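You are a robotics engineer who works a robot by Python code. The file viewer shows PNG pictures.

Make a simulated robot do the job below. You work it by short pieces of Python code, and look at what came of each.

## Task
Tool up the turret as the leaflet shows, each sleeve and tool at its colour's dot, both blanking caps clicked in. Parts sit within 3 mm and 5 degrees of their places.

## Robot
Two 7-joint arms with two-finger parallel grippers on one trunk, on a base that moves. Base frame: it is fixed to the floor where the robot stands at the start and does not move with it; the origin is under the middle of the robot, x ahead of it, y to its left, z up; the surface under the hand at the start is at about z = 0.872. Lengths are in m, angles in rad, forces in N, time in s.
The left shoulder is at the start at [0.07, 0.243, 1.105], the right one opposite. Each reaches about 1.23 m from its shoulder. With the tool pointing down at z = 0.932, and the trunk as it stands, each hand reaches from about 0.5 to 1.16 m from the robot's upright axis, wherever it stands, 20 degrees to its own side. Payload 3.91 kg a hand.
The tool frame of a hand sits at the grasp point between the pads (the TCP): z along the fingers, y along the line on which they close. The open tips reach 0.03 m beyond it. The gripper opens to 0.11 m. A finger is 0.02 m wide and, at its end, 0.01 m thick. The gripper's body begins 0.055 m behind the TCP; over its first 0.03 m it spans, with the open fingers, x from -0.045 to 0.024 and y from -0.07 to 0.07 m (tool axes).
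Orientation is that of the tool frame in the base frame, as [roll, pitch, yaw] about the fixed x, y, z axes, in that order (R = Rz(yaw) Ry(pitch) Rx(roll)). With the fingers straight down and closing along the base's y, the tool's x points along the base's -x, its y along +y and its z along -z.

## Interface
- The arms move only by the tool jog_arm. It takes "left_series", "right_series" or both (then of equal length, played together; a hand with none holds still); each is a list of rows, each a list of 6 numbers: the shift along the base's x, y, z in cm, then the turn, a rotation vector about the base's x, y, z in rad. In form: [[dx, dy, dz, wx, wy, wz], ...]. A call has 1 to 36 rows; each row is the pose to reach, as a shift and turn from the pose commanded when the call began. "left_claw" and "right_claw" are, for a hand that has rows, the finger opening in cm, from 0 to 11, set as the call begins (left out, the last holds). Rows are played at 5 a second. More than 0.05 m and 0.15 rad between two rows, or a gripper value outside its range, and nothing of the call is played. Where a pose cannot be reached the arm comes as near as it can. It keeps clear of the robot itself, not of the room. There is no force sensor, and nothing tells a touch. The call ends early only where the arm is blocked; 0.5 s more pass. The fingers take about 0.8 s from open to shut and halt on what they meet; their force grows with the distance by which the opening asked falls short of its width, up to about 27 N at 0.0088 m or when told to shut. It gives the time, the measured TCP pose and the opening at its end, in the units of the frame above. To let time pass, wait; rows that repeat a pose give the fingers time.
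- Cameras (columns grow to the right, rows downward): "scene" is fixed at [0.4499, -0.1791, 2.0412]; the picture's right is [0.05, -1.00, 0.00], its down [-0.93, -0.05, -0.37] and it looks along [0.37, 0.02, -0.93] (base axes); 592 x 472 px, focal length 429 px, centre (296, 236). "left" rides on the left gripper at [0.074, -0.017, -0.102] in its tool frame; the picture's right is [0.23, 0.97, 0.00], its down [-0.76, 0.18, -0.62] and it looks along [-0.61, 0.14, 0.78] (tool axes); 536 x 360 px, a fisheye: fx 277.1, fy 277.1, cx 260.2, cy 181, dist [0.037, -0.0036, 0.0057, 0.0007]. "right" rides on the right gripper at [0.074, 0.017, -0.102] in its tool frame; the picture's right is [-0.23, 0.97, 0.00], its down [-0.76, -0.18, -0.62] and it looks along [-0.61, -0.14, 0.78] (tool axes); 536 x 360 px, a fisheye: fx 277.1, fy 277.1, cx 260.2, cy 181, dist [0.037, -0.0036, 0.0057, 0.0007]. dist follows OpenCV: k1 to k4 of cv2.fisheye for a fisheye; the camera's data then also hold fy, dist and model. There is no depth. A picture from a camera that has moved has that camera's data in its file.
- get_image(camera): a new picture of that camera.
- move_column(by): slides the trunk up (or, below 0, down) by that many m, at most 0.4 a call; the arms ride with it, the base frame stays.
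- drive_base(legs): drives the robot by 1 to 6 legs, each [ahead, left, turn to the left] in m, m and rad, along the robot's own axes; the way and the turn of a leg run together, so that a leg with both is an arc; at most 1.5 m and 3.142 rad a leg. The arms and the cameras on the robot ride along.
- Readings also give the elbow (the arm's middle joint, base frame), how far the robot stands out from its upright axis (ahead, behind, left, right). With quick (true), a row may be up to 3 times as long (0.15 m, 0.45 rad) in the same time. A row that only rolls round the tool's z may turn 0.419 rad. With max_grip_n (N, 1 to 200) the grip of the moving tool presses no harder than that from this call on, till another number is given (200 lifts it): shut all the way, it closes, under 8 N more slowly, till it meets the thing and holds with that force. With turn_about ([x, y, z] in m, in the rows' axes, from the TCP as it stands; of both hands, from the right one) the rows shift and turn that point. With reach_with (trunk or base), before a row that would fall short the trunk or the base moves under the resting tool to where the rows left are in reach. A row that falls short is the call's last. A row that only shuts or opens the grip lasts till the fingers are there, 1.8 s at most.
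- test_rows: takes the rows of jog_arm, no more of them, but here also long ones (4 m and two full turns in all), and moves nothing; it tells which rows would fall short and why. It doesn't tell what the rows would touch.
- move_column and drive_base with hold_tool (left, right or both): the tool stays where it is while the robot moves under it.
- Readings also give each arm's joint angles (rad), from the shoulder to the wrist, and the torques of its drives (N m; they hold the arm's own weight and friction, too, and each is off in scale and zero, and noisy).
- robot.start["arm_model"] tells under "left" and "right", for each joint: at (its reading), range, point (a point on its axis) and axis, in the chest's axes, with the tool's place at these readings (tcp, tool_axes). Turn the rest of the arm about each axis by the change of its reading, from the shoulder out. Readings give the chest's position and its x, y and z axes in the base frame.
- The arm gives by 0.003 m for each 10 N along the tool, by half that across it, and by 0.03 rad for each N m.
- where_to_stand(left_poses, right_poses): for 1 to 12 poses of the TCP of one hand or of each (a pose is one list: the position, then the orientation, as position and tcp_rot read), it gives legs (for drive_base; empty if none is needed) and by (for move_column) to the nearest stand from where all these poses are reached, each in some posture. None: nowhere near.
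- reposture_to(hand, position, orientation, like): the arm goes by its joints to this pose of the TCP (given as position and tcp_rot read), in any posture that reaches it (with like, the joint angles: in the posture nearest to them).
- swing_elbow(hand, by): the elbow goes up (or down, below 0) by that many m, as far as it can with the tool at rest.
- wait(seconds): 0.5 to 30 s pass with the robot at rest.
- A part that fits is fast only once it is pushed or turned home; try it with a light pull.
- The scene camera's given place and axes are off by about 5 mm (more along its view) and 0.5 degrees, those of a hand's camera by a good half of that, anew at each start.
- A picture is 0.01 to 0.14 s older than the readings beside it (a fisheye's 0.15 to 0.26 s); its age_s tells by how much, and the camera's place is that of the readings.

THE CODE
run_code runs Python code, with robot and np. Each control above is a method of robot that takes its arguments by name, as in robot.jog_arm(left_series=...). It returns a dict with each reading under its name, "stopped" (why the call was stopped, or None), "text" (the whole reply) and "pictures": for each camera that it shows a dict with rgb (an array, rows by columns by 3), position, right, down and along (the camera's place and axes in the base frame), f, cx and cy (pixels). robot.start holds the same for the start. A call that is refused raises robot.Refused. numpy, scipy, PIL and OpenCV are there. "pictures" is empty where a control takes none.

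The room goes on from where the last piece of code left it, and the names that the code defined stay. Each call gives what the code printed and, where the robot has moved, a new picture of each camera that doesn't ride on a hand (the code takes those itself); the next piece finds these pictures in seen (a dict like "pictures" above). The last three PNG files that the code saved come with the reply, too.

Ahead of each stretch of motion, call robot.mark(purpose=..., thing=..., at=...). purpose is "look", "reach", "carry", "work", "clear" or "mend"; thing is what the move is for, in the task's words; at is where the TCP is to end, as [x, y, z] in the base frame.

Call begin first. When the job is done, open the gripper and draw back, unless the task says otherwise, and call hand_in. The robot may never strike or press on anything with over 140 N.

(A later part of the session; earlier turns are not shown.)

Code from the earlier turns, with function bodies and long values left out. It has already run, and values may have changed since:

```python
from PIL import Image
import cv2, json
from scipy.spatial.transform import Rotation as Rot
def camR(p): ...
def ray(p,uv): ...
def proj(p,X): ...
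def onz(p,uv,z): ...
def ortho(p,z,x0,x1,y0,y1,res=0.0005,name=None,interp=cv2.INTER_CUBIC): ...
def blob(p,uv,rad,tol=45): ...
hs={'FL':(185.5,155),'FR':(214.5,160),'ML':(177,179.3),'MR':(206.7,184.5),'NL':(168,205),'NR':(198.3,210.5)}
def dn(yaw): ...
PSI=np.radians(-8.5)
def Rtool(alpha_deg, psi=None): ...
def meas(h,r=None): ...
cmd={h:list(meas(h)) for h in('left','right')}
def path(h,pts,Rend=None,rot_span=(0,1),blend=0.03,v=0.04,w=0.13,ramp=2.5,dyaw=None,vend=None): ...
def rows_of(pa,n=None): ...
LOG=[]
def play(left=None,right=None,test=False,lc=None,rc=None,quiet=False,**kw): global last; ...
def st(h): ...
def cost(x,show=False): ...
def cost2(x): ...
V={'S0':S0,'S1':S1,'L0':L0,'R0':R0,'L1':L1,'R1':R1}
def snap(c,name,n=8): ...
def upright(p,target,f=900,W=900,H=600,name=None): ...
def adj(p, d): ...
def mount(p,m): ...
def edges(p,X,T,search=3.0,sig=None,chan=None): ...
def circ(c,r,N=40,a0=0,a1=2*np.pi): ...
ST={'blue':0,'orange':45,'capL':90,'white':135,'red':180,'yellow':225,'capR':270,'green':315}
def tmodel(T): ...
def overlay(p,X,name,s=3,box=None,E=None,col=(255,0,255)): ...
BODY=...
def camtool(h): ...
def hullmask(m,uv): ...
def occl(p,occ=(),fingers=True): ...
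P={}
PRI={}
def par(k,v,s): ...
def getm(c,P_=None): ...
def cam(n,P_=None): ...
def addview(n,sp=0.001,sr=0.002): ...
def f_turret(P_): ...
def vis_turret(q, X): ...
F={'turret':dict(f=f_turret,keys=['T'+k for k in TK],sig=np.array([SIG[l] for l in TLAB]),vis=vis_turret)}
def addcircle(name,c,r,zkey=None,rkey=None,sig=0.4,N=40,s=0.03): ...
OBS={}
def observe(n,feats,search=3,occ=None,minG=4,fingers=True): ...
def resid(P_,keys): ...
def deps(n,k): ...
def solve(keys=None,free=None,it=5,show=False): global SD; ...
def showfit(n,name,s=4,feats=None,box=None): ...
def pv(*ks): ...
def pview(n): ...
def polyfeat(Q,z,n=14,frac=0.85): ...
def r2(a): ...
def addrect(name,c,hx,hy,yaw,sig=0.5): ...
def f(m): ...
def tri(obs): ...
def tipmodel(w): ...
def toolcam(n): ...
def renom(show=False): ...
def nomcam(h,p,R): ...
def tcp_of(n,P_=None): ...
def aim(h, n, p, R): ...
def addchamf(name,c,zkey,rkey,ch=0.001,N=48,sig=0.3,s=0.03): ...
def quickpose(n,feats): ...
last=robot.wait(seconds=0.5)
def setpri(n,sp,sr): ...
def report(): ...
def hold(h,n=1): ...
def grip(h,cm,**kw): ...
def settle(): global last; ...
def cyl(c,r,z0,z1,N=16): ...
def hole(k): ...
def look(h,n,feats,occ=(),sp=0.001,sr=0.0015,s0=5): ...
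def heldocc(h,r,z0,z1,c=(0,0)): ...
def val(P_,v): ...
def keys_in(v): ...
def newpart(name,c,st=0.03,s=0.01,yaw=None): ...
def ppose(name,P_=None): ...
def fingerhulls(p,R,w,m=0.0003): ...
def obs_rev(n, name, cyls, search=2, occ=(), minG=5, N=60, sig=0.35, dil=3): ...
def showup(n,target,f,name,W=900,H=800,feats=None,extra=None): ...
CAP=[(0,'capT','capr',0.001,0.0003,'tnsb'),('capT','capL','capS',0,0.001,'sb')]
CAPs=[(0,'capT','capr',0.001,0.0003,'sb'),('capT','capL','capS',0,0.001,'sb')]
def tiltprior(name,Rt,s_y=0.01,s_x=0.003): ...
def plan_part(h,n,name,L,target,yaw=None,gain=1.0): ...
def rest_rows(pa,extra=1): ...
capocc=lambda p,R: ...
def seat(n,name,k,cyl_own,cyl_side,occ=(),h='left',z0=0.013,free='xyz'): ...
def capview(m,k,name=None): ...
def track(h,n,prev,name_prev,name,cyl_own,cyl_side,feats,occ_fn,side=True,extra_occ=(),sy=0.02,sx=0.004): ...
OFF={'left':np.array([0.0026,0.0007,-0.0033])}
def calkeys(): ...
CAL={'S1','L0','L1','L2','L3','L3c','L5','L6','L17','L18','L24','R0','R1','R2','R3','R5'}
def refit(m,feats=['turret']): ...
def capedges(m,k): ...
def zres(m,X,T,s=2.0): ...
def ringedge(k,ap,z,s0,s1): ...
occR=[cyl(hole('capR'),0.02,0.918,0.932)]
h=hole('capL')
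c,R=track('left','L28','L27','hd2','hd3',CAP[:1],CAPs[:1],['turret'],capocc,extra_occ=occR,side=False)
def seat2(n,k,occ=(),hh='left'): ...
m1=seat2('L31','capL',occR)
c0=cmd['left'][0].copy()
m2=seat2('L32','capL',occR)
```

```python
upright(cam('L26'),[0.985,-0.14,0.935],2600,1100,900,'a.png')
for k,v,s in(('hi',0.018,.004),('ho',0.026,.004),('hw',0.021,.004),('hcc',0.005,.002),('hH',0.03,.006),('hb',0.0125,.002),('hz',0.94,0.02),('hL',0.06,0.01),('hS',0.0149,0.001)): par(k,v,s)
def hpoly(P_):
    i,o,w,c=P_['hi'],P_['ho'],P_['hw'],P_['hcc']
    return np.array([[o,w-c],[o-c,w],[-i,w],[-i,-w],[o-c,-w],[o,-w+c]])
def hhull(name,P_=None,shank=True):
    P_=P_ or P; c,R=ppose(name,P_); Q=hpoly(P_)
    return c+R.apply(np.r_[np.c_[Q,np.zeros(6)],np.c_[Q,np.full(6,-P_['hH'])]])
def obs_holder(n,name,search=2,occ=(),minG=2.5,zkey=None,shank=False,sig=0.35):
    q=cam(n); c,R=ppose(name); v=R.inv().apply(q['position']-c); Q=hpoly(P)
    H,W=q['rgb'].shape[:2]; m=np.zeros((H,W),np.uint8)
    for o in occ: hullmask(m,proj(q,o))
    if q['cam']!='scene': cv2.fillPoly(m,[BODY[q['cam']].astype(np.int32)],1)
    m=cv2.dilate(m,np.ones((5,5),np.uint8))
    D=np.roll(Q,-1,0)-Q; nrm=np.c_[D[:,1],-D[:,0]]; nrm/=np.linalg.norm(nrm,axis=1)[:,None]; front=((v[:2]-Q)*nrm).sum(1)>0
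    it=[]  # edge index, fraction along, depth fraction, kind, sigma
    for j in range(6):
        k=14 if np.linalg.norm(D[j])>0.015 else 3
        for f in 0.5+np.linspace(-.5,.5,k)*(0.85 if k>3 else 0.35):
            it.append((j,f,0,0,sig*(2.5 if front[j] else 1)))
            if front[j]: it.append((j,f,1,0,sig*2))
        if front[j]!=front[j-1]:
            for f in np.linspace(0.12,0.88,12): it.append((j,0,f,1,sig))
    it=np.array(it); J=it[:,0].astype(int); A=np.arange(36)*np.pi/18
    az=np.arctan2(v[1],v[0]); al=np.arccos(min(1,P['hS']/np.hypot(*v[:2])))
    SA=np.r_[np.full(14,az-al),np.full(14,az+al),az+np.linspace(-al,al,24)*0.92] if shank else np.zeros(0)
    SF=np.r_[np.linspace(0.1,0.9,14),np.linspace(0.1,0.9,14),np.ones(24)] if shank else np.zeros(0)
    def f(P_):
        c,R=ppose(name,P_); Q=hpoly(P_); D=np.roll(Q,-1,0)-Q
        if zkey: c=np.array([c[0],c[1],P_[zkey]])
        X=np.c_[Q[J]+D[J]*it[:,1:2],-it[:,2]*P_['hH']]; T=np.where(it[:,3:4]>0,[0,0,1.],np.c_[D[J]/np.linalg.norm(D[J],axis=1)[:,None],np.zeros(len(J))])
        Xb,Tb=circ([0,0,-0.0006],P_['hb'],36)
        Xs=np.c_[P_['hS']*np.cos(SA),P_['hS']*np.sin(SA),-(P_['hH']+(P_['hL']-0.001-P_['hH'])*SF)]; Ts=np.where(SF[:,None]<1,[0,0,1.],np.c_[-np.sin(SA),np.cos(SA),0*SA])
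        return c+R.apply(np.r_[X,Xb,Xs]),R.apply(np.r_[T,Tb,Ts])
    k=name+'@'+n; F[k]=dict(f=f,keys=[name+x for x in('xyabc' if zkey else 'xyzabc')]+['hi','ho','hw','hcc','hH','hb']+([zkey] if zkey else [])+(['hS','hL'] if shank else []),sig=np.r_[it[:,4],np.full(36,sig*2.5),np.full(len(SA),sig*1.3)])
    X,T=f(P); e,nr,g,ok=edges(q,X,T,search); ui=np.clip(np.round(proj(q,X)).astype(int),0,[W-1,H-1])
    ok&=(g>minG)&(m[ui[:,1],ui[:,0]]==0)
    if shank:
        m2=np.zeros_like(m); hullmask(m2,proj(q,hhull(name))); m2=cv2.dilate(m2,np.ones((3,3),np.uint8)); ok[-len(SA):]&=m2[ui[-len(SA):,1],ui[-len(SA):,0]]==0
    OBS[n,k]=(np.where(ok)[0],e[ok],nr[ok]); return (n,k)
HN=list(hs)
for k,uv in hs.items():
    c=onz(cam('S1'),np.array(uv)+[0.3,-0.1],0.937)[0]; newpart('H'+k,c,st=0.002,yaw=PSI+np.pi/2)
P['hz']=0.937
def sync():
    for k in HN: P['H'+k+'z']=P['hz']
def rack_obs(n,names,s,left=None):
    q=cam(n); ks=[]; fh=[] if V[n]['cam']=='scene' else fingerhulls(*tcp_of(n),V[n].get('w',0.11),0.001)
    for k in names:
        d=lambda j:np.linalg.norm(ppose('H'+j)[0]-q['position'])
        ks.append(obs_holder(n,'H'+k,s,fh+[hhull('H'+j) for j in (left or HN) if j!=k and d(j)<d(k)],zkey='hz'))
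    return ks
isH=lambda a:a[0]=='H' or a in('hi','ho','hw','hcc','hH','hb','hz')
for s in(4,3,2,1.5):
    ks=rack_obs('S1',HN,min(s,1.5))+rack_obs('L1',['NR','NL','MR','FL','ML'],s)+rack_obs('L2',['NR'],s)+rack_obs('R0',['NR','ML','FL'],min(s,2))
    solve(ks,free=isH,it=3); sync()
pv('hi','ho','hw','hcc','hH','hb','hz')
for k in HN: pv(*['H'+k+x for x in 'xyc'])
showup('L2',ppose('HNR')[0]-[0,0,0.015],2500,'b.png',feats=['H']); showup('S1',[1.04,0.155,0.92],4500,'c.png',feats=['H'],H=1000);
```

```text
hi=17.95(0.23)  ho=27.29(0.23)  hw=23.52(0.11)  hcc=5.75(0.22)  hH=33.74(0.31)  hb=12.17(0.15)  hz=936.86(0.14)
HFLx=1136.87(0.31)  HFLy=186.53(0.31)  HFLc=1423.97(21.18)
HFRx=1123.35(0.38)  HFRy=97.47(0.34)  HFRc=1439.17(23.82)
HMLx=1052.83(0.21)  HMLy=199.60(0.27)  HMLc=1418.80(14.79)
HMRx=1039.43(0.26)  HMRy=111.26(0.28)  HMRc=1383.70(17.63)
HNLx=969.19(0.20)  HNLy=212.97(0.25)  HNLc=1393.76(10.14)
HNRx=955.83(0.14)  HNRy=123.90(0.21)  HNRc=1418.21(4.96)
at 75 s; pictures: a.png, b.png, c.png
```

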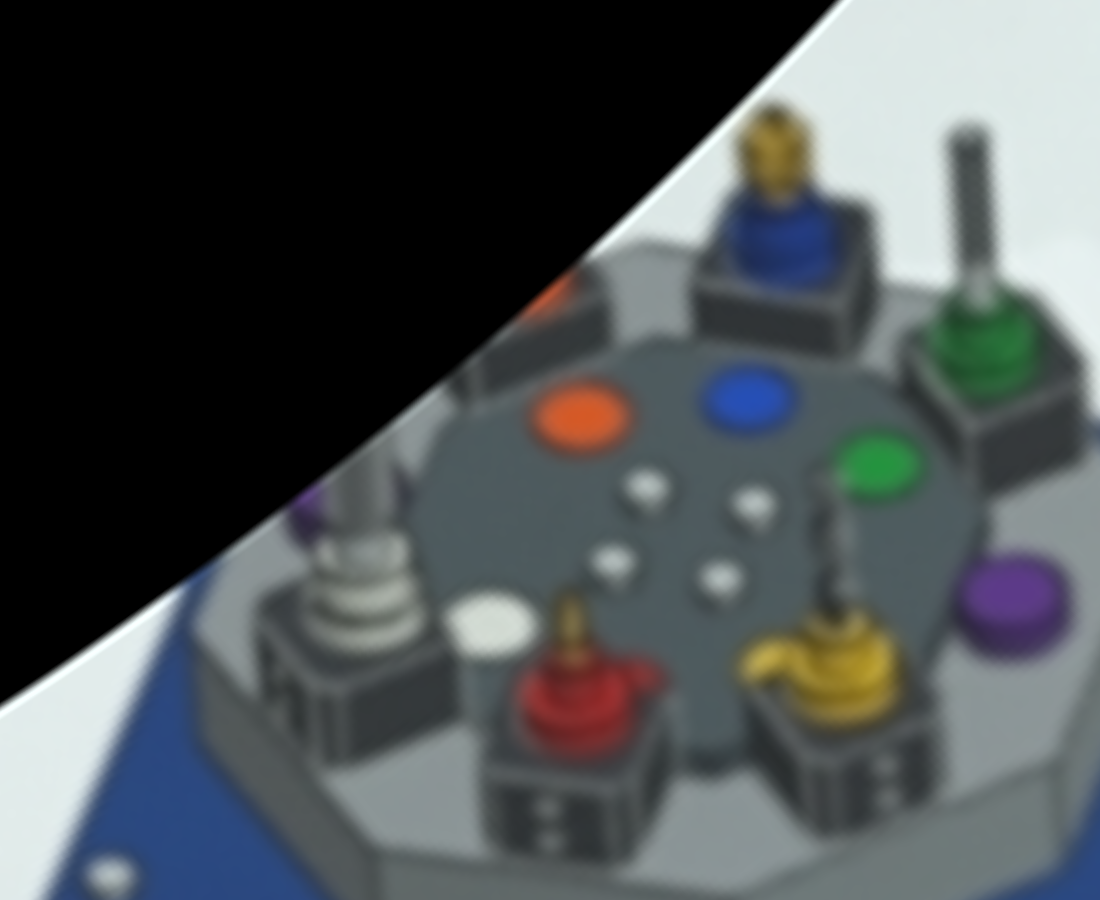

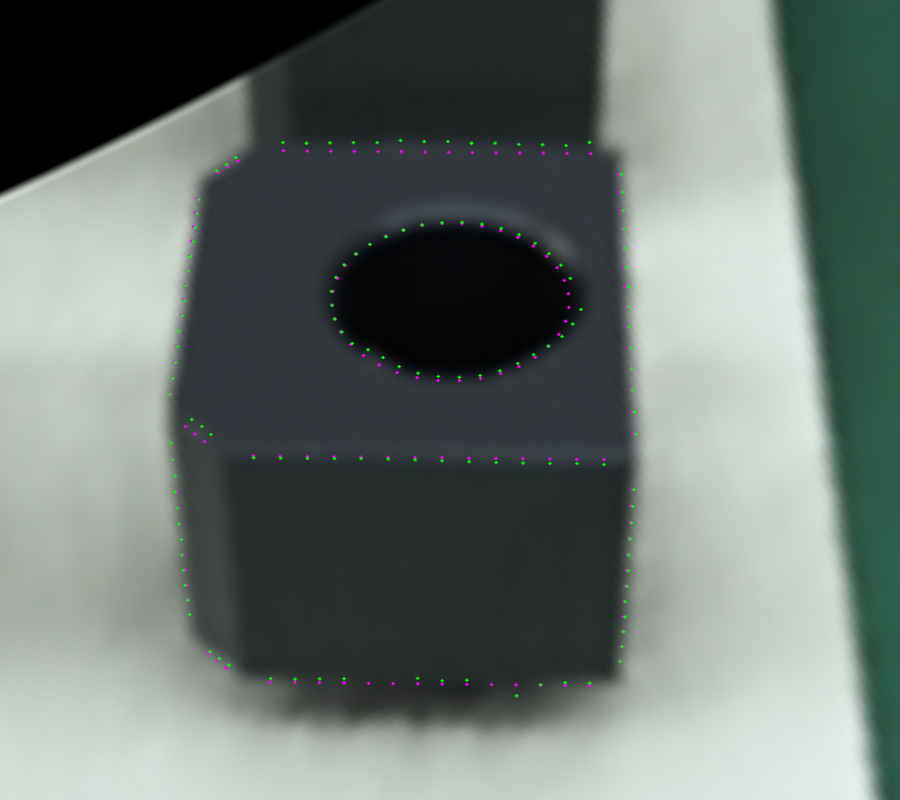

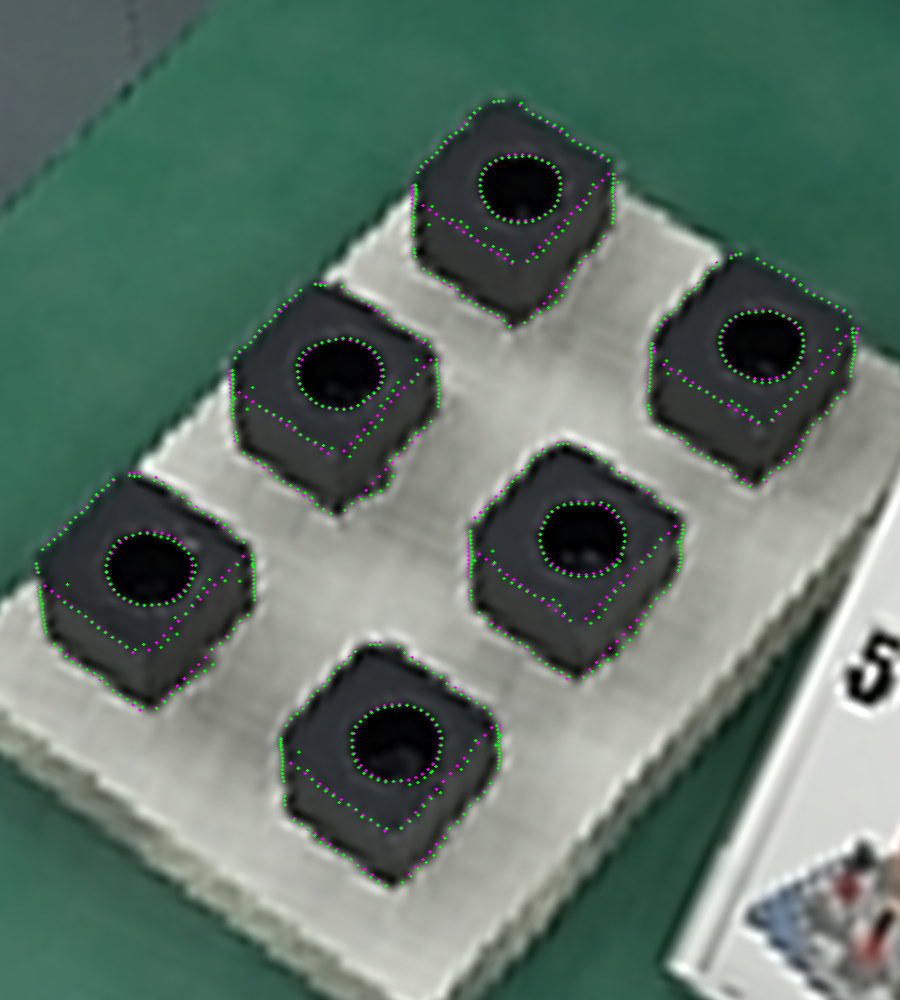

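```python
OFF['left']=np.array([0.0026,0.0009,-0.0031]); RHO=0.4
def aim(h,n,p,R,rho=None):
    rho=RHO if rho is None else rho
    pt,Rt=tcp_of(n); c=V[n]['cmd']; e=(Rt.inv()*c[1]).as_rotvec()
    return np.array(p)+OFF[h]+rho*(c[0]-pt-OFF[h]),R*Rot.from_rotvec(rho*e)
def Ryaw(a): return Rtool(np.degrees(a),0)
GD=0.012  # TCP above the holder's top
def hgrasp(k):
    c,R=ppose('H'+k); return c+R.apply([0.003,0,GD]),Ryaw(P['H'+k+'c'])
robot.mark(purpose='clear',thing='second blanking cap',at=[0.769,-0.149,1.0])
grip('left',6.2,max_grip_n=200,quiet=True)
g,Rg=hgrasp('NR'); c0=cmd['left'][0].copy(); tgt=g+[0,0,0.032]+OFF['left']
robot.mark(purpose='reach',thing='first tool holder',at=list(g))
play(path('left',[[c0[0],c0[1],1.0],[0.87,0.06,1.02],[tgt[0],tgt[1],1.02],tgt],Rg,blend=[0.035,0.08,0.03])); settle()
snap('left','L33'); addview('L33',0.0007,0.0012)
def hfit(n,names,rest):
    for s in(4,3,2,1.5):
        ks=rack_obs(n,names,s,rest); solve(ks,free=lambda a:a.startswith(f'v{n}_'),it=2)
    pview(n); return ks
ks=hfit('L33',['NR','MR','NL'],HN)
showfit('L33','a.png',2,box=[0,0,536,300]); showup('L33',g-[0,0,0.025],2000,'b.png')
snap('right','R33'); addview('R33',0.0012,0.0015); V['R33']['occ']=[cyl(hole(k),0.02,0.918,0.935) for k in('capR','capL')]
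for s in(4,2,1.5):
    observe('R33',['turret'],s); solve([('R33','turret')],free=lambda a:a.startswith('vR33_'),it=2)
print(capedges('R33','capR'),capedges('R33','capL'))
```

```text
left t 79.2 pos [0.9561 0.1287 0.9789] err mm [-2.8  1.   1.1] rot mrad [3.2 1.1 1.8] w 0.0619 
   q [1.559, 0.719, -1.442, 1.712, 1.573, -1.688, -0.735] tau [37.8, 0.8, 17.34, -1.81, 0.12, -0.04, 0.21] chest z 1.1131
L33 [ 0.6  0.7 -2.   0.7 -0.3 -1.9]
[ 0.97 12.31 13.7 ] [ 3.83 13.25 13.33]
at 80 s; pictures: scene, a.png, b.png
```

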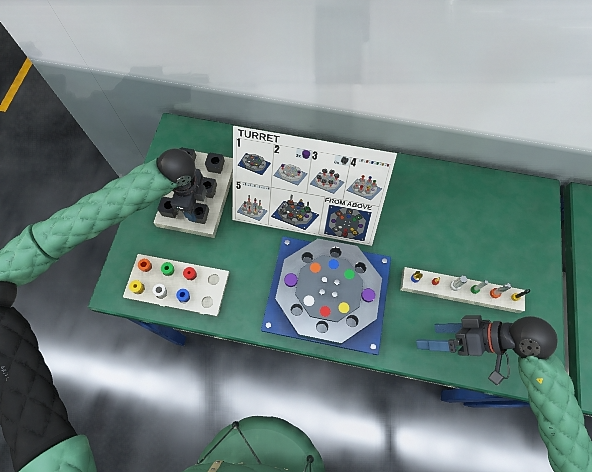

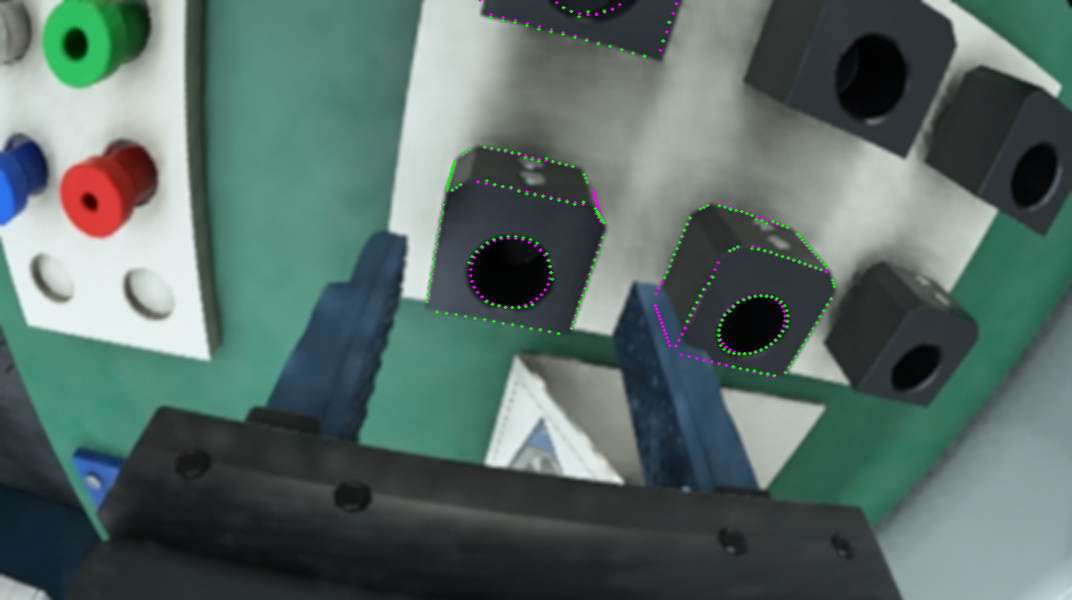

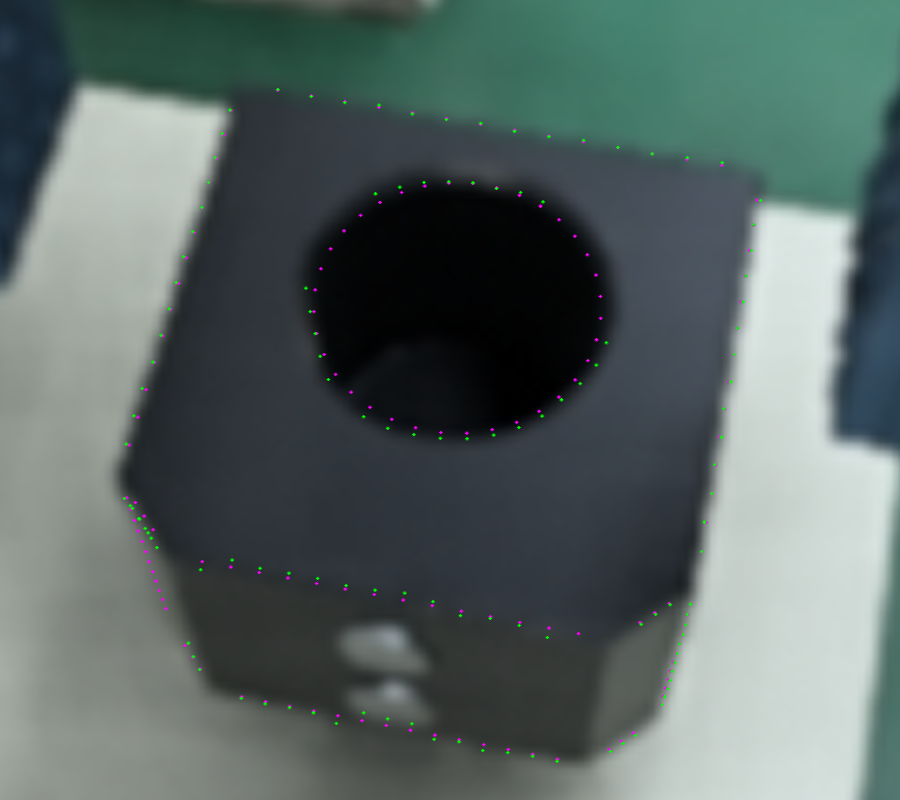

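```python
CAL.add('L33'); HKEYS={}
for s in(2,1.5):
    observe('L33',['sgreen','sred','rackS'],s)
    HKEYS['L33']=rack_obs('L33',HN,s)
    HKEYS['old']=rack_obs('S1',HN,1.5)+rack_obs('L1',['NR','NL','MR','FL','ML'],s)+rack_obs('L2',['NR'],s)+rack_obs('R0',['NR','ML','FL'],s)
    solve(calkeys()+sum(HKEYS.values(),[]),it=2); sync()
report(); pv('hi','ho','hw','hcc','hH','hb','hz'); pview('L33')
for k in HN: pv(*['H'+k+x for x in 'xyc'])
pt,Rt=tcp_of('L33'); print(pt,'cmd-true',(cmd['left'][0]-pt)*1e3)
g,Rg=hgrasp('NR'); p,R=aim('left','L33',g,Rg)
play(path('left',[p],R,v=0.015))
grip('left',0)
def ingrip(n,k,rest):
    snap('left',n); addview(n,0.001,0.0015); others=[j for j in rest if j!=k]
    pt,Rt=tcp_of(n)
    c,R=ppose('H'+k); name='G'+k; newpart(name,c,st=0.004,s=0.003,yaw=P['H'+k+'c']); 
    fh=fingerhulls(pt,Rt,last['left_width'])
    for s in(3,2,1.5):
        ks=[obs_holder(n,name,s,fh)]; solve(ks,free=lambda a:a[:-1]==name,it=2)
    c,R=ppose(name); print('in tool',Rt.inv().apply(c-pt)*1e3,(Rt.inv()*R*Rot.from_euler('x',np.pi)).as_rotvec()*1e3)
    return name
ingrip('L34','NR',HN); showup('L34',g-[0,0,0.025],1800,'a.png');
```

```text
Tx=753.49(0.63)  Ty=-251.90(0.56)  Tyaw=-150.90(1.03)  Tzh=928.51(0.85)  Tzr=917.81(0.85)  Trd=65.96(0.10)  Trdot=13.97(0.03)  Trh=104.96(0.18)  Trhole=15.69(0.06)  Tah=86.10(0.15)  Tar=135.77(0.21)
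mL [ 1.0639 -2.5402 -4.3817 -5.5476  0.8218  6.8369] mR [-1.2967  1.5424 -1.4798 -7.9108 -0.4916 -2.3977]
hi=17.80(0.11)  ho=27.42(0.12)  hw=23.67(0.06)  hcc=5.96(0.14)  hH=33.37(0.19)  hb=12.39(0.08)  hz=937.26(0.92)
L33 [-0.1  0.4 -1.4 -0.2 -1.6 -0.9]
HFLx=1136.74(0.87)  HFLy=186.29(0.73)  HFLc=1415.28(5.26)
HFRx=1122.95(0.86)  HFRy=97.80(0.70)  HFRc=1417.93(6.93)
HMLx=1053.05(0.77)  HMLy=199.31(0.68)  HMLc=1416.26(4.00)
HMRx=1039.24(0.77)  HMRy=110.88(0.64)  HMRc=1413.10(7.60)
HNLx=968.84(0.72)  HNLy=212.35(0.63)  HNLc=1413.34(5.68)
HNRx=955.36(0.68)  HNRy=123.65(0.59)  HNRc=1413.18(3.41)
[0.9567 0.1272 0.9804] cmd-true [ 2.1521  0.5802 -2.5903]
left t 81.0 pos [0.9562 0.1284 0.9478] err mm [-2.1  1.   1.4] rot mrad [-4.8 -1.1  0.3] w 0.0619 
   q [1.522, 0.724, -1.449, 1.719, 1.545, -1.655, -0.744] tau [35.18, 0.28, 17.24, -0.83, -0.1, -0.04, 0.06] chest z 1.1131
left t 81.9 pos [0.9564 0.1283 0.9475] err mm [-1.9  0.9  1.1] rot mrad [-1.1  2.6  0.3] w 0.0477 
   q [1.522, 0.724, -1.449, 1.717, 1.546, -1.658, -0.745] tau [35.42, -0.29, 16.77, -1.67, 0.01, -0.32, 0.27] chest z 1.1131
in tool [-4.7009 -0.2724 10.9348] [-3.051   1.7714 -3.9797]
at 82 s; pictures: scene, a.png
```

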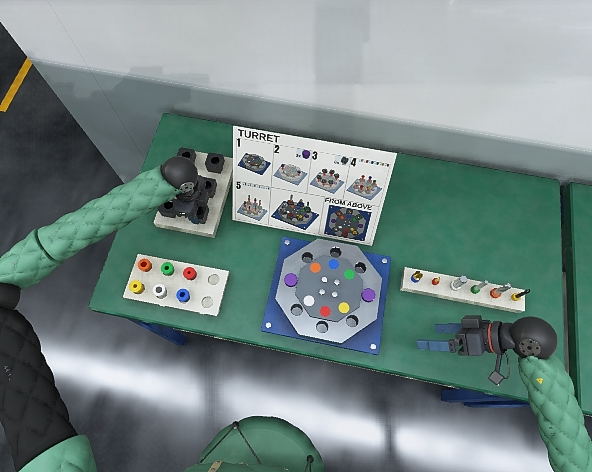

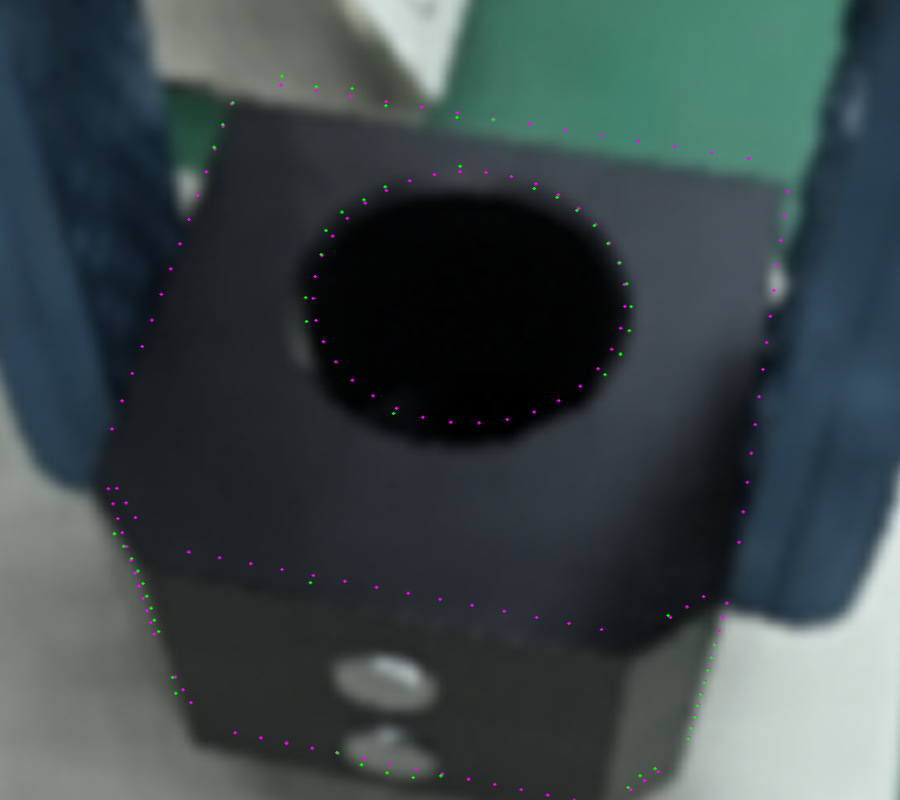

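```python
_edges0=edges; SHIFT=[np.zeros(2)]
def edges(p,X,T,search=3.0,sig=None,chan=None):
    if not SHIFT[0].any(): return _edges0(p,X,T,search,sig,chan)
    q=dict(p); q['cx']=p['cx']+SHIFT[0][0]; q['cy']=p['cy']+SHIFT[0][1]
    return _edges0(q,X,T,search,sig,chan)
def bestshift(n,keys,R_=8,cap=8):
    q=cam(n); U=[];N=[]
    if 'grad' not in V[n]:
        b=cv2.GaussianBlur(V[n]['f32'],(0,0),0.8); V[n]['grad']=(cv2.Sobel(b,cv2.CV_32F,1,0,ksize=3)/8,cv2.Sobel(b,cv2.CV_32F,0,1,ksize=3)/8)
    gx,gy=V[n]['grad']
    for k in keys:
        X,T=F[k[1]]['f'](P); i=OBS[k][0]; X,T=X[i],T[i]
        if len(i)==0: continue
        uv=proj(q,X); t=proj(q,X+T*1e-4)-uv; t/=np.linalg.norm(t,axis=1)[:,None]; U.append(uv); N.append(np.c_[t[:,1],-t[:,0]])
    U=np.vstack(U);N=np.vstack(N); g=np.arange(-R_,R_+.01,0.5); S=np.array(np.meshgrid(g,g)).reshape(2,-1).T
    G=(U[None]+S[:,None]).astype(np.float32)
    a=cv2.remap(gx,G[...,0],G[...,1],cv2.INTER_LINEAR)*N[None,:,0,None]+cv2.remap(gy,G[...,0],G[...,1],cv2.INTER_LINEAR)*N[None,:,1,None]
    m=np.linalg.norm(a,axis=2); sc=(m/(m+cap)).mean(1)*np.exp(-0.5*(np.linalg.norm(S,axis=1)/(2.5*R_))**2)
    return S[sc.argmax()]
def fit(obsfn,free,R_=8,ss=(2,1.5,1.2),coarse=True):
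    # obsfn(search, minG) -> keys
    if coarse:
        ks=obsfn(8,0); sh={n:bestshift(n,[k for k in ks if k[0]==n],R_) for n in {k[0] for k in ks}}; keep={}
        for n in sh:
            SHIFT[0]=sh[n]
            try: obsfn(1.5,None)
            finally: SHIFT[0]=np.zeros(2)
            keep.update({k:OBS[k] for k in ks if k[0]==n})
        OBS.update(keep); solve(ks,free=free,it=6)
    for s in ss:
        ks=obsfn(s,None); solve(ks,free=free,it=3)
    r=np.concatenate([x*F[k[1]]['sig'][OBS[k][0]] for k,x in zip(ks,resid(P,ks))])
    return ks,len(r),float(np.round(np.median(np.abs(r)),2))
def ingrip(n,k,take=True):
    if take: snap('left',n); addview(n,0.001,0.0015)
    pt,Rt=tcp_of(n); c,R=ppose('H'+k); name='G'+k; newpart(name,c,st=0.004,s=0.003,yaw=P['H'+k+'c'])
    fh=fingerhulls(pt,Rt,last['left_width'])
    o=fit(lambda s,g:[obs_holder(n,name,s,fh,minG=2.5 if g is None else g)],lambda a:a[:-1]==name)
    c,R=ppose(name); print(o[1:],'in tool',Rt.inv().apply(c-pt)*1e3,(Rt.inv()*R*Rot.from_euler('x',np.pi)).as_rotvec()*1e3)
    return name
ingrip('L34','NR',False); showup('L34',g-[0,0,0.025],1800,'a.png');
```

```text
(93, 0.19) in tool [-2.3467  0.0715 10.6184] [-3.1382  2.0046 -8.457 ]
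at 82 s; pictures: a.png
```

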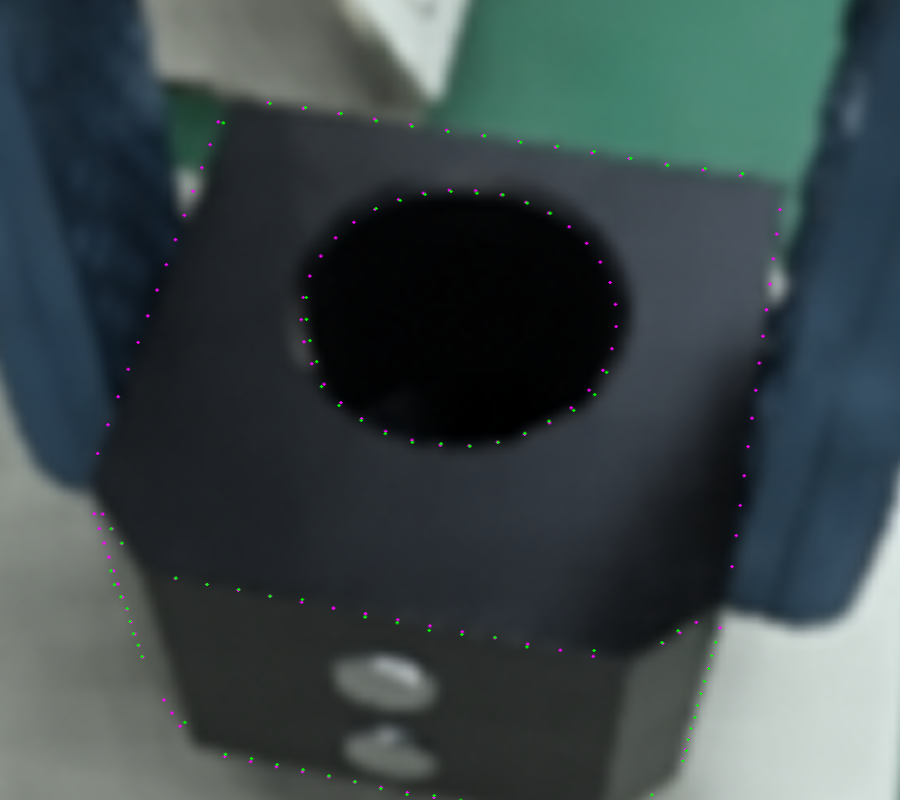

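```python
def styaw(k): return np.radians(ST[k])+P['Tyaw']
def carry_holder(n,name,k,gap,via=None,zc=1.045,test=False):
    pt,Rt=tcp_of(n); c,R=ppose(name); rel=Rt.inv().apply(c-pt); dy=(Rt.inv()*R*Rot.from_euler('x',np.pi)).as_rotvec()[2]
    Rg=Ryaw(styaw(k)+0.5*dy); tgt=hole(k)+[0,0,P['hL']+gap]-Rg.apply(rel)+OFF['left']; c0=cmd['left'][0].copy()
    pts=[[c0[0],c0[1],zc]]+(via if via is not None else [[0.87,0.07,zc]])+[[tgt[0],tgt[1],zc],tgt]
    bl=[0.025]+[0.08]*(len(pts)-3)+[0.025]
    L=np.cumsum(np.linalg.norm(np.diff(np.array([c0]+pts),axis=0),axis=1))
    d=(ST[k] if ST[k]<=270 else ST[k]-360)-90
    pa=path('left',pts,Rg,rot_span=(min(0.5,(L[0]+0.04+max(0,c0[0]-0.98))/L[-1]),L[-2]/L[-1]),blend=bl,dyaw=np.radians(d))
    if test: return play(pa,test=True)
    robot.mark(purpose='carry',thing='tool holder for the %s station'%k,at=list(hole(k)+[0,0,0.045]))
    play(pa); settle()
P['hL']=0.07; PRI['hL']=(0.07,0.01)
addrect('plate',[P['Tx'],P['Ty'],0.872],0.139,0.139,P['Tyaw'])
def vis_plate(q,X):
    ok=np.ones(len(X),bool); a=P['Tyaw']+np.arange(8)*np.pi/4
    for z in np.linspace(0.874,P['Tzr'],6):
        t=(z-X[:,2])/(q['position'][2]-X[:,2]); Y=X+(q['position']-X)*t[:,None]
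        ok&=((Y[:,:2]-[P['Tx'],P['Ty']])@np.array([np.cos(a),np.sin(a)])).max(1)>P['Tar']+0.004
    return ok
F['plate']['vis']=vis_plate
carry_holder('L34','GNR','orange',0.016)
PLACED=[cyl(hole(k),0.0195,0.918,0.932) for k in('capR','capL')]
def holdocc(name): 
    c,R=ppose(name); return [hhull(name),c+R.apply(cyl([0,0],0.016,-0.03,-P['hL']))]
def carried(prev,name_prev,n,name,pose=None):
    pt0,Rt0=tcp_of(prev); c0,R0_=ppose(name_prev); rel=Rt0.inv().apply(c0-pt0); relR=Rt0.inv()*R0_
    pt,Rt=pose or tcp_of(n); R=Rt*relR; x=R.apply([1,0,0]); z=R.apply([0,0,1])
    newpart(name,pt+Rt.apply(rel),s=0.002,yaw=np.arctan2(x[1],x[0]) if name_prev+'c' in P else None)
    P[name+'a'],P[name+'b']=-z[1],z[0]; PRI[name+'a']=(-z[1],0.006); PRI[name+'b']=(z[0],0.006)
    if name+'c' in P: PRI[name+'c']=(P[name+'c'],0.006)
def posefit(n,feats,occ,R_=6):
    V[n]['occ']=list(occ)
    def ob(s,g): observe(n,feats,s,minG=4 if g is None else g); return [(n,k) for k in feats]
    return fit(ob,lambda a:a.startswith(f'v{n}_'),R_)[1:]
TF=['turret']
def track_holder(i,prev,name_prev,k,side=True,free_extra=(),shank=True):
    n='L%s'%i; m='R%s'%i; name='J%s'%i
    snap('left',n); addview(n,0.001,0.0015); carried(prev,name_prev,n,name)
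    o1=posefit(n,TF,PLACED+holdocc(name)); carried(prev,name_prev,n,name)
    pt,Rt=tcp_of(n); fh=fingerhulls(pt,Rt,last['left_width']); o2=None
    if side:
        snap('right',m); addview(m,0.0012,0.0015); o2=posefit(m,TF,PLACED+holdocc(name)+fh+[cyl(pt,0.08,pt[2]+0.05,1.3)],4)
    front=[o for o in PLACED if np.linalg.norm(o.mean(0)[:2]-V['R3']['position'][:2])<np.linalg.norm(hole(k)[:2]-V['R3']['position'][:2])]
    o3=fit(lambda s,g:[obs_holder(n,name,s,fh,minG=2.5 if g is None else g,shank=shank)]+([obs_holder(m,name,s,fh+front+[cyl(hole(k),0.018,0.90,0.9185),cyl([P['Tx'],P['Ty']],0.09,0.918,0.929)][:1+(ST[k]<140 or ST[k]>300)],minG=2.5 if g is None else g,shank=shank)] if side else []),lambda a:a[:-1]==name or a in free_extra,R_=3,coarse=False,ss=(2.5,2,1.5,1.2))
    c,R=ppose(name); print(o1,o2,o3[1:],'tcp',pt,'cmd-true',np.round((cmd['left'][0]-pt)*1e3,1),'in tool',np.round(Rt.inv().apply(c-pt)*1e3,2))
    print('   top-hole',np.round((c-hole(k))*1e3,2),'foot-hole',np.round((c+R.apply([0,0,-P['hL']])-hole(k))*1e3,2),'tilt',np.round([P[name+'a']*1e3,P[name+'b']*1e3],1),'yaw err',round(((P[name+'c']-styaw(k)+np.pi)%(2*np.pi)-np.pi)*1e3,1))
    return name
track_holder(35,'L34','GNR','orange',shank=False)
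showfit('L35','a.png',2,box=[0,0,536,300]); showup('R35',hole('orange')+[0,0,0.045],3200,'b.png',feats=['J'])
overlay(cam('L35'),F['plate']['f'](P)[0],'c.png',2,box=[0,0,536,300]);
```

```text
left t 85.4 pos [ 0.8391 -0.1894  1.0111] err mm [-3.4 -2.1 -0.2] rot mrad [-0.7  2.   6.7] w 0.0477 
   q [1.595, 0.271, -1.428, 1.742, 1.616, -1.709, -1.035] tau [40.53, 1.26, 18.31, -1.68, 0.05, -0.14, 0.29] chest z 1.116
(123, 0.11) (517, 0.23) (171, 0.21) tcp [ 0.8389 -0.1892  1.0123] cmd-true [ 3.6  1.9 -1. ] in tool [-2.82  0.06 11.03]
   top-hole [-1.37 -1.28 83.51] foot-hole [-1.4  -1.54 13.51] tilt [-3.8  0.4] yaw err 7.8
at 86 s; pictures: scene, a.png, b.png, c.png
```

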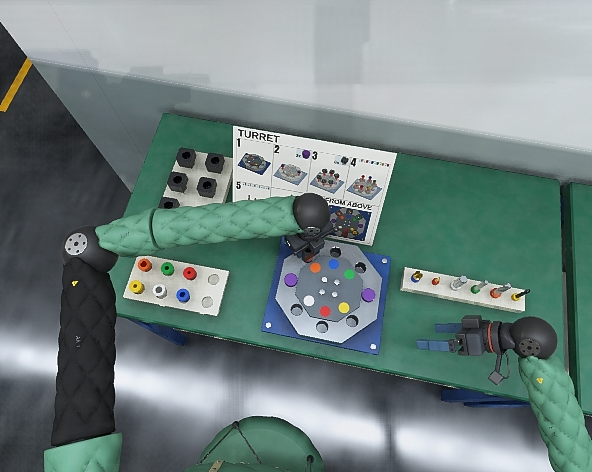

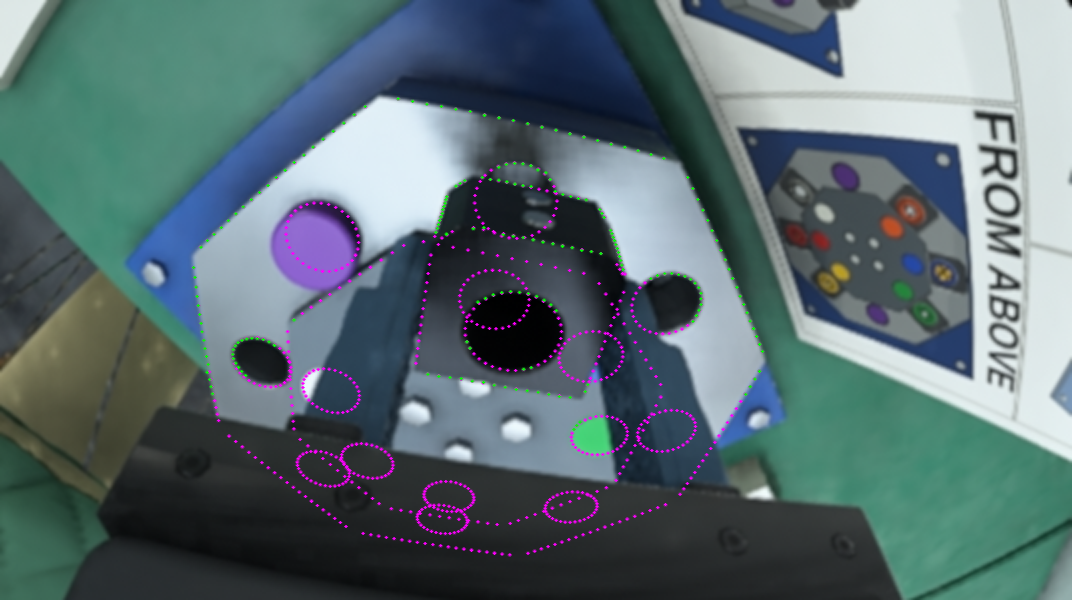

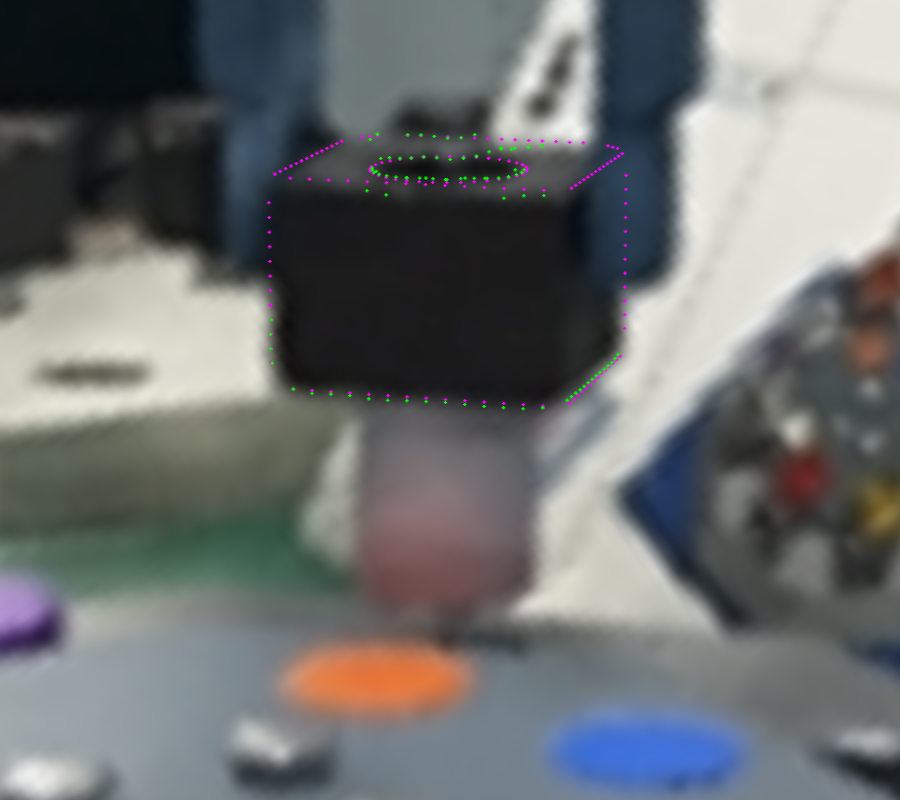

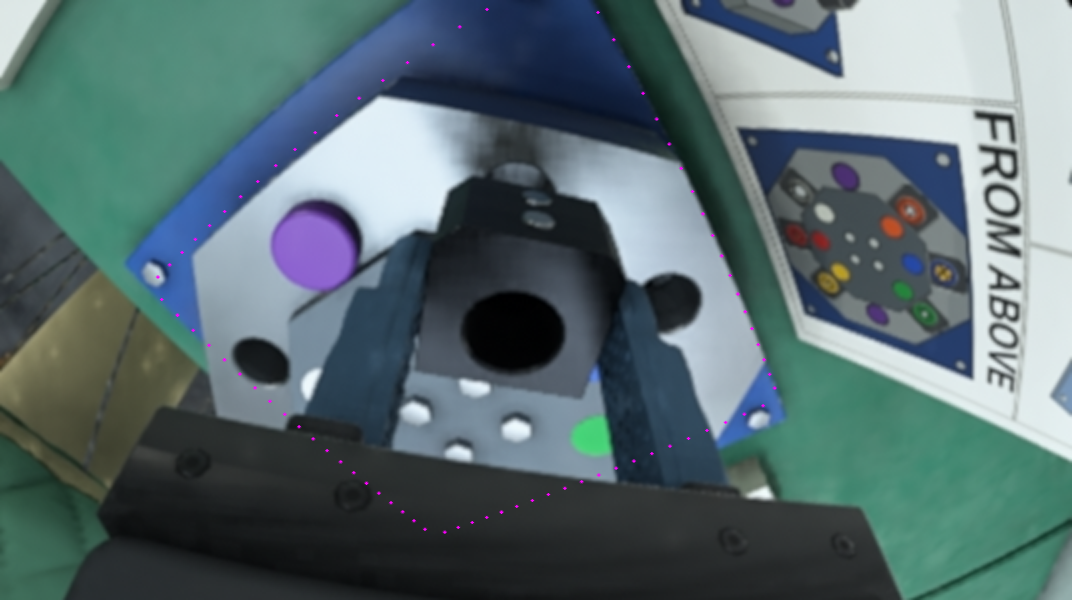

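```python
cs=onz(cam('S1'),[(282.7,237.2),(390,257),(379,354.3),(261.3,331)],0.872); loc=(cs[:,:2]-[P['Tx'],P['Ty']])@r2(P['Tyaw']); print(loc)
par('platehx',np.abs(loc[:,0]).mean(),0.01); par('platehy',np.abs(loc[:,1]).mean(),0.01)
pviews=['S1','R0','R1','R3','L5','L26','L35']
for s in(4,3,2,1.5):
    for n in pviews: observe(n,['plate'],min(s,2) if n=='S1' else s)
    solve([(n,'plate') for n in pviews],free=lambda a:a.startswith('plate'),it=3)
CAL|={'L26','L35','R35'}
solve(calkeys()+sum(HKEYS.values(),[]),it=2); sync(); report(); pv(*F['plate']['keys'])
TF=['turret','plate']
pt,Rt=tcp_of('L35'); fh=fingerhulls(pt,Rt,last['left_width'])
carried('L34','GNR','L35','J35')
o=fit(lambda s,g:[obs_holder('L35','J35',s,fh),obs_holder('R35','J35',s,fh,shank=True)],lambda a:a[:-1]=='J35' or a in('hL','hS'),coarse=False,ss=(3,2.5,2,1.5,1.2))
pv('hL','hS'); c,R=ppose('J35'); k='orange'
print('top-hole',np.round((c-hole(k))*1e3,2),'foot-hole',np.round((c+R.apply([0,0,-P['hL']])-hole(k))*1e3,2),'cmd-true',(cmd['left'][0]-pt)*1e3,Rt.inv().apply(c-pt)*1e3)
showfit('L35','a.png',2,box=[0,0,536,300]); showup('R35',hole('orange')+[0,0,0.045],3200,'b.png',feats=['J']);
```

```text
[[ 0.136   0.1574]
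 [ 0.1377 -0.1577]
 [-0.1382 -0.1621]
 [-0.1412  0.1563]]
Tx=753.97(0.57)  Ty=-251.86(0.51)  Tyaw=-150.63(0.99)  Tzh=928.46(0.83)  Tzr=917.80(0.83)  Trd=65.99(0.10)  Trdot=13.98(0.02)  Trh=104.98(0.17)  Trhole=15.67(0.05)  Tah=86.15(0.14)  Tar=135.82(0.20)
mL [ 1.4113 -2.6383 -4.3546 -5.7533  1.2528  6.7059] mR [-1.2924  1.9278 -1.1836 -7.6482  0.041  -3.0691]
platex=754.08(0.58)  platey=-251.98(0.53)  platez=873.76(0.86)  platehx=138.94(0.26)  platehy=159.26(0.26)  plateyaw=-150.52(1.32)
hL=69.21(0.43)  hS=14.83(0.28)
top-hole [-1.39 -1.22 83.52] foot-hole [-1.49 -1.36 14.31] cmd-true [ 3.4481  1.4933 -1.0816] [-2.6959  0.4756 11.0979]
at 86 s; pictures: a.png, b.png
```

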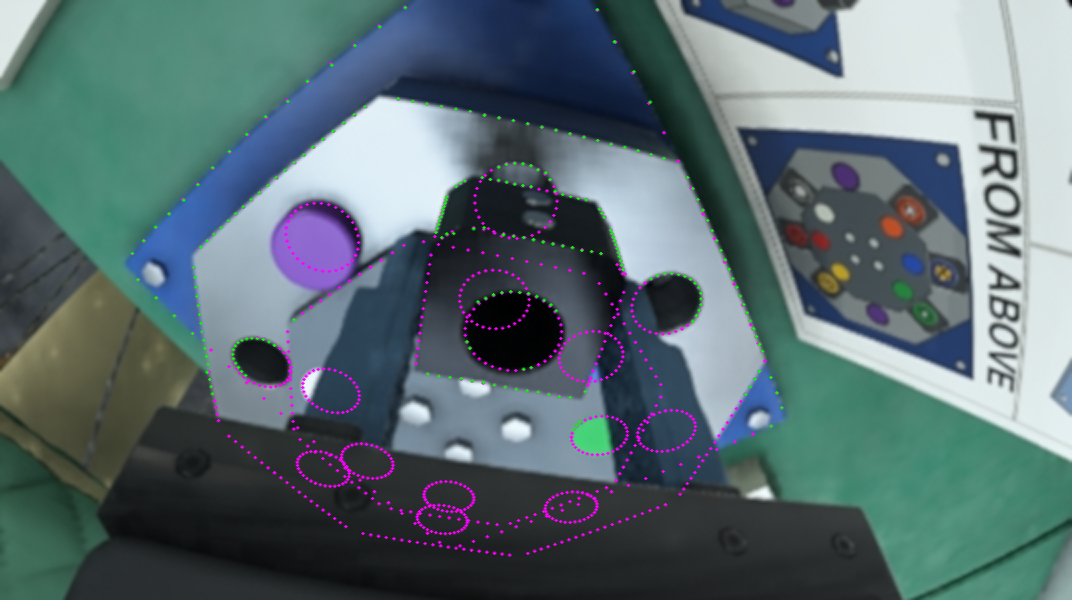

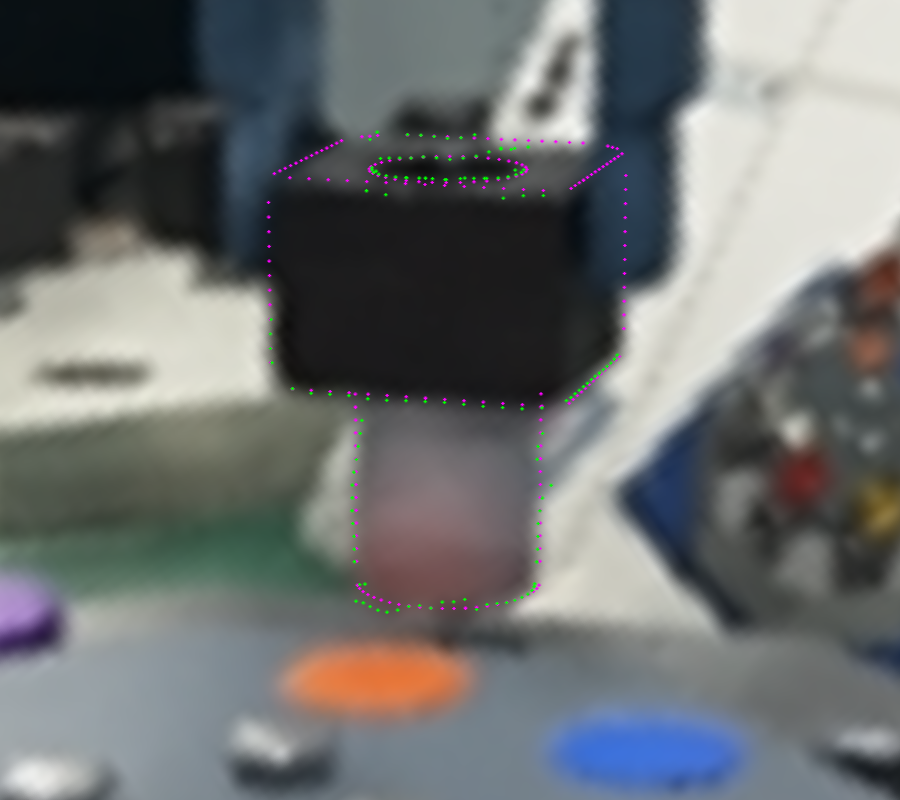

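```python
AM=robot.start['arm_model']
def fk(h,r=None):
    r=r or last; m=AM[h]; q=np.array(r[h+'_joint angles'])-m['at']; pts=np.array(m['point'],float); ax=np.array(m['axis'],float); t=np.array(m['tcp'],float)
    for i in range(7):
        Rr=Rot.from_rotvec(ax[i]/np.linalg.norm(ax[i])*q[i])
        if i<6: pts[i+1:]=pts[i]+Rr.apply(pts[i+1:]-pts[i]); ax[i+1:]=Rr.apply(ax[i+1:])
        t=pts[i]+Rr.apply(t-pts[i])
    C=np.array(r['chest axes']).T; o=np.array(r['chest position'])
    return o+pts@C.T,ax@C.T,o+C@t
TS=np.array([1.0,1.4,0.8,1.0,0.13,0.22,0.13])
def force(h,base,L,r=None):
    # force on the hand at a point L below the TCP, from the change in the torques
    r=r or last; pts,ax,t=fk(h,r); x=t-[0,0,L]; J=np.cross(ax,x-pts)
    d=np.array(r[h+'_joint torques'])-base
    return -np.linalg.lstsq(J/TS[:,None],d/TS,rcond=None)[0]
def tau(h,k=2): return np.mean([l[1][h+'_joint torques'] for l in LOG[-1:]]+[last[h+'_joint torques']],0)
P['hL']=0.07; P['hH']=0.034; P['hS']=0.0149
base=tau('left')
p,R=plan_part('left','L35','J35',P['hL'],hole('orange')+[0,0,0.003],yaw=styaw('orange'),gain=0.7)
print((p-cmd['left'][0])*1e3)
play(path('left',[p+[0,0,0.002],p+[0,0,-0.011]],R,v=0.006,blend=0.003,rot_span=(0,0.4))); settle()
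print('force',force('left',base,0.08))
track_holder(36,'L35','J35','orange',shank=False)
showup('R36',hole('orange')+[0,0,0.035],3200,'b.png',feats=['J']);
```

```text
[  0.916    0.877  -11.7277]
left t 87.7 pos [ 0.8401 -0.1882  0.9891] err mm [-3.3 -1.7  0.5] rot mrad [ 2.5  0.2 -0.3] w 0.0477 
   q [1.574, 0.274, -1.442, 1.747, 1.59, -1.695, -1.045] tau [40.72, -2.46, 19.55, -2.25, 0.71, 0.2, 0.08] chest z 1.1156
force [2.9172 0.7345 2.2541]
(123, 0.12) (522, 0.24) (173, 0.23) tcp [ 0.8401 -0.1878  0.9913] cmd-true [ 3.3  1.4 -2.7] in tool [-2.6   0.42 11.  ]
   top-hole [-0.21 -0.05 62.53] foot-hole [ 0.02 -0.03 -7.47] tilt [ 0.2 -3.3] yaw err -4.2
at 88 s; pictures: scene, b.png
```

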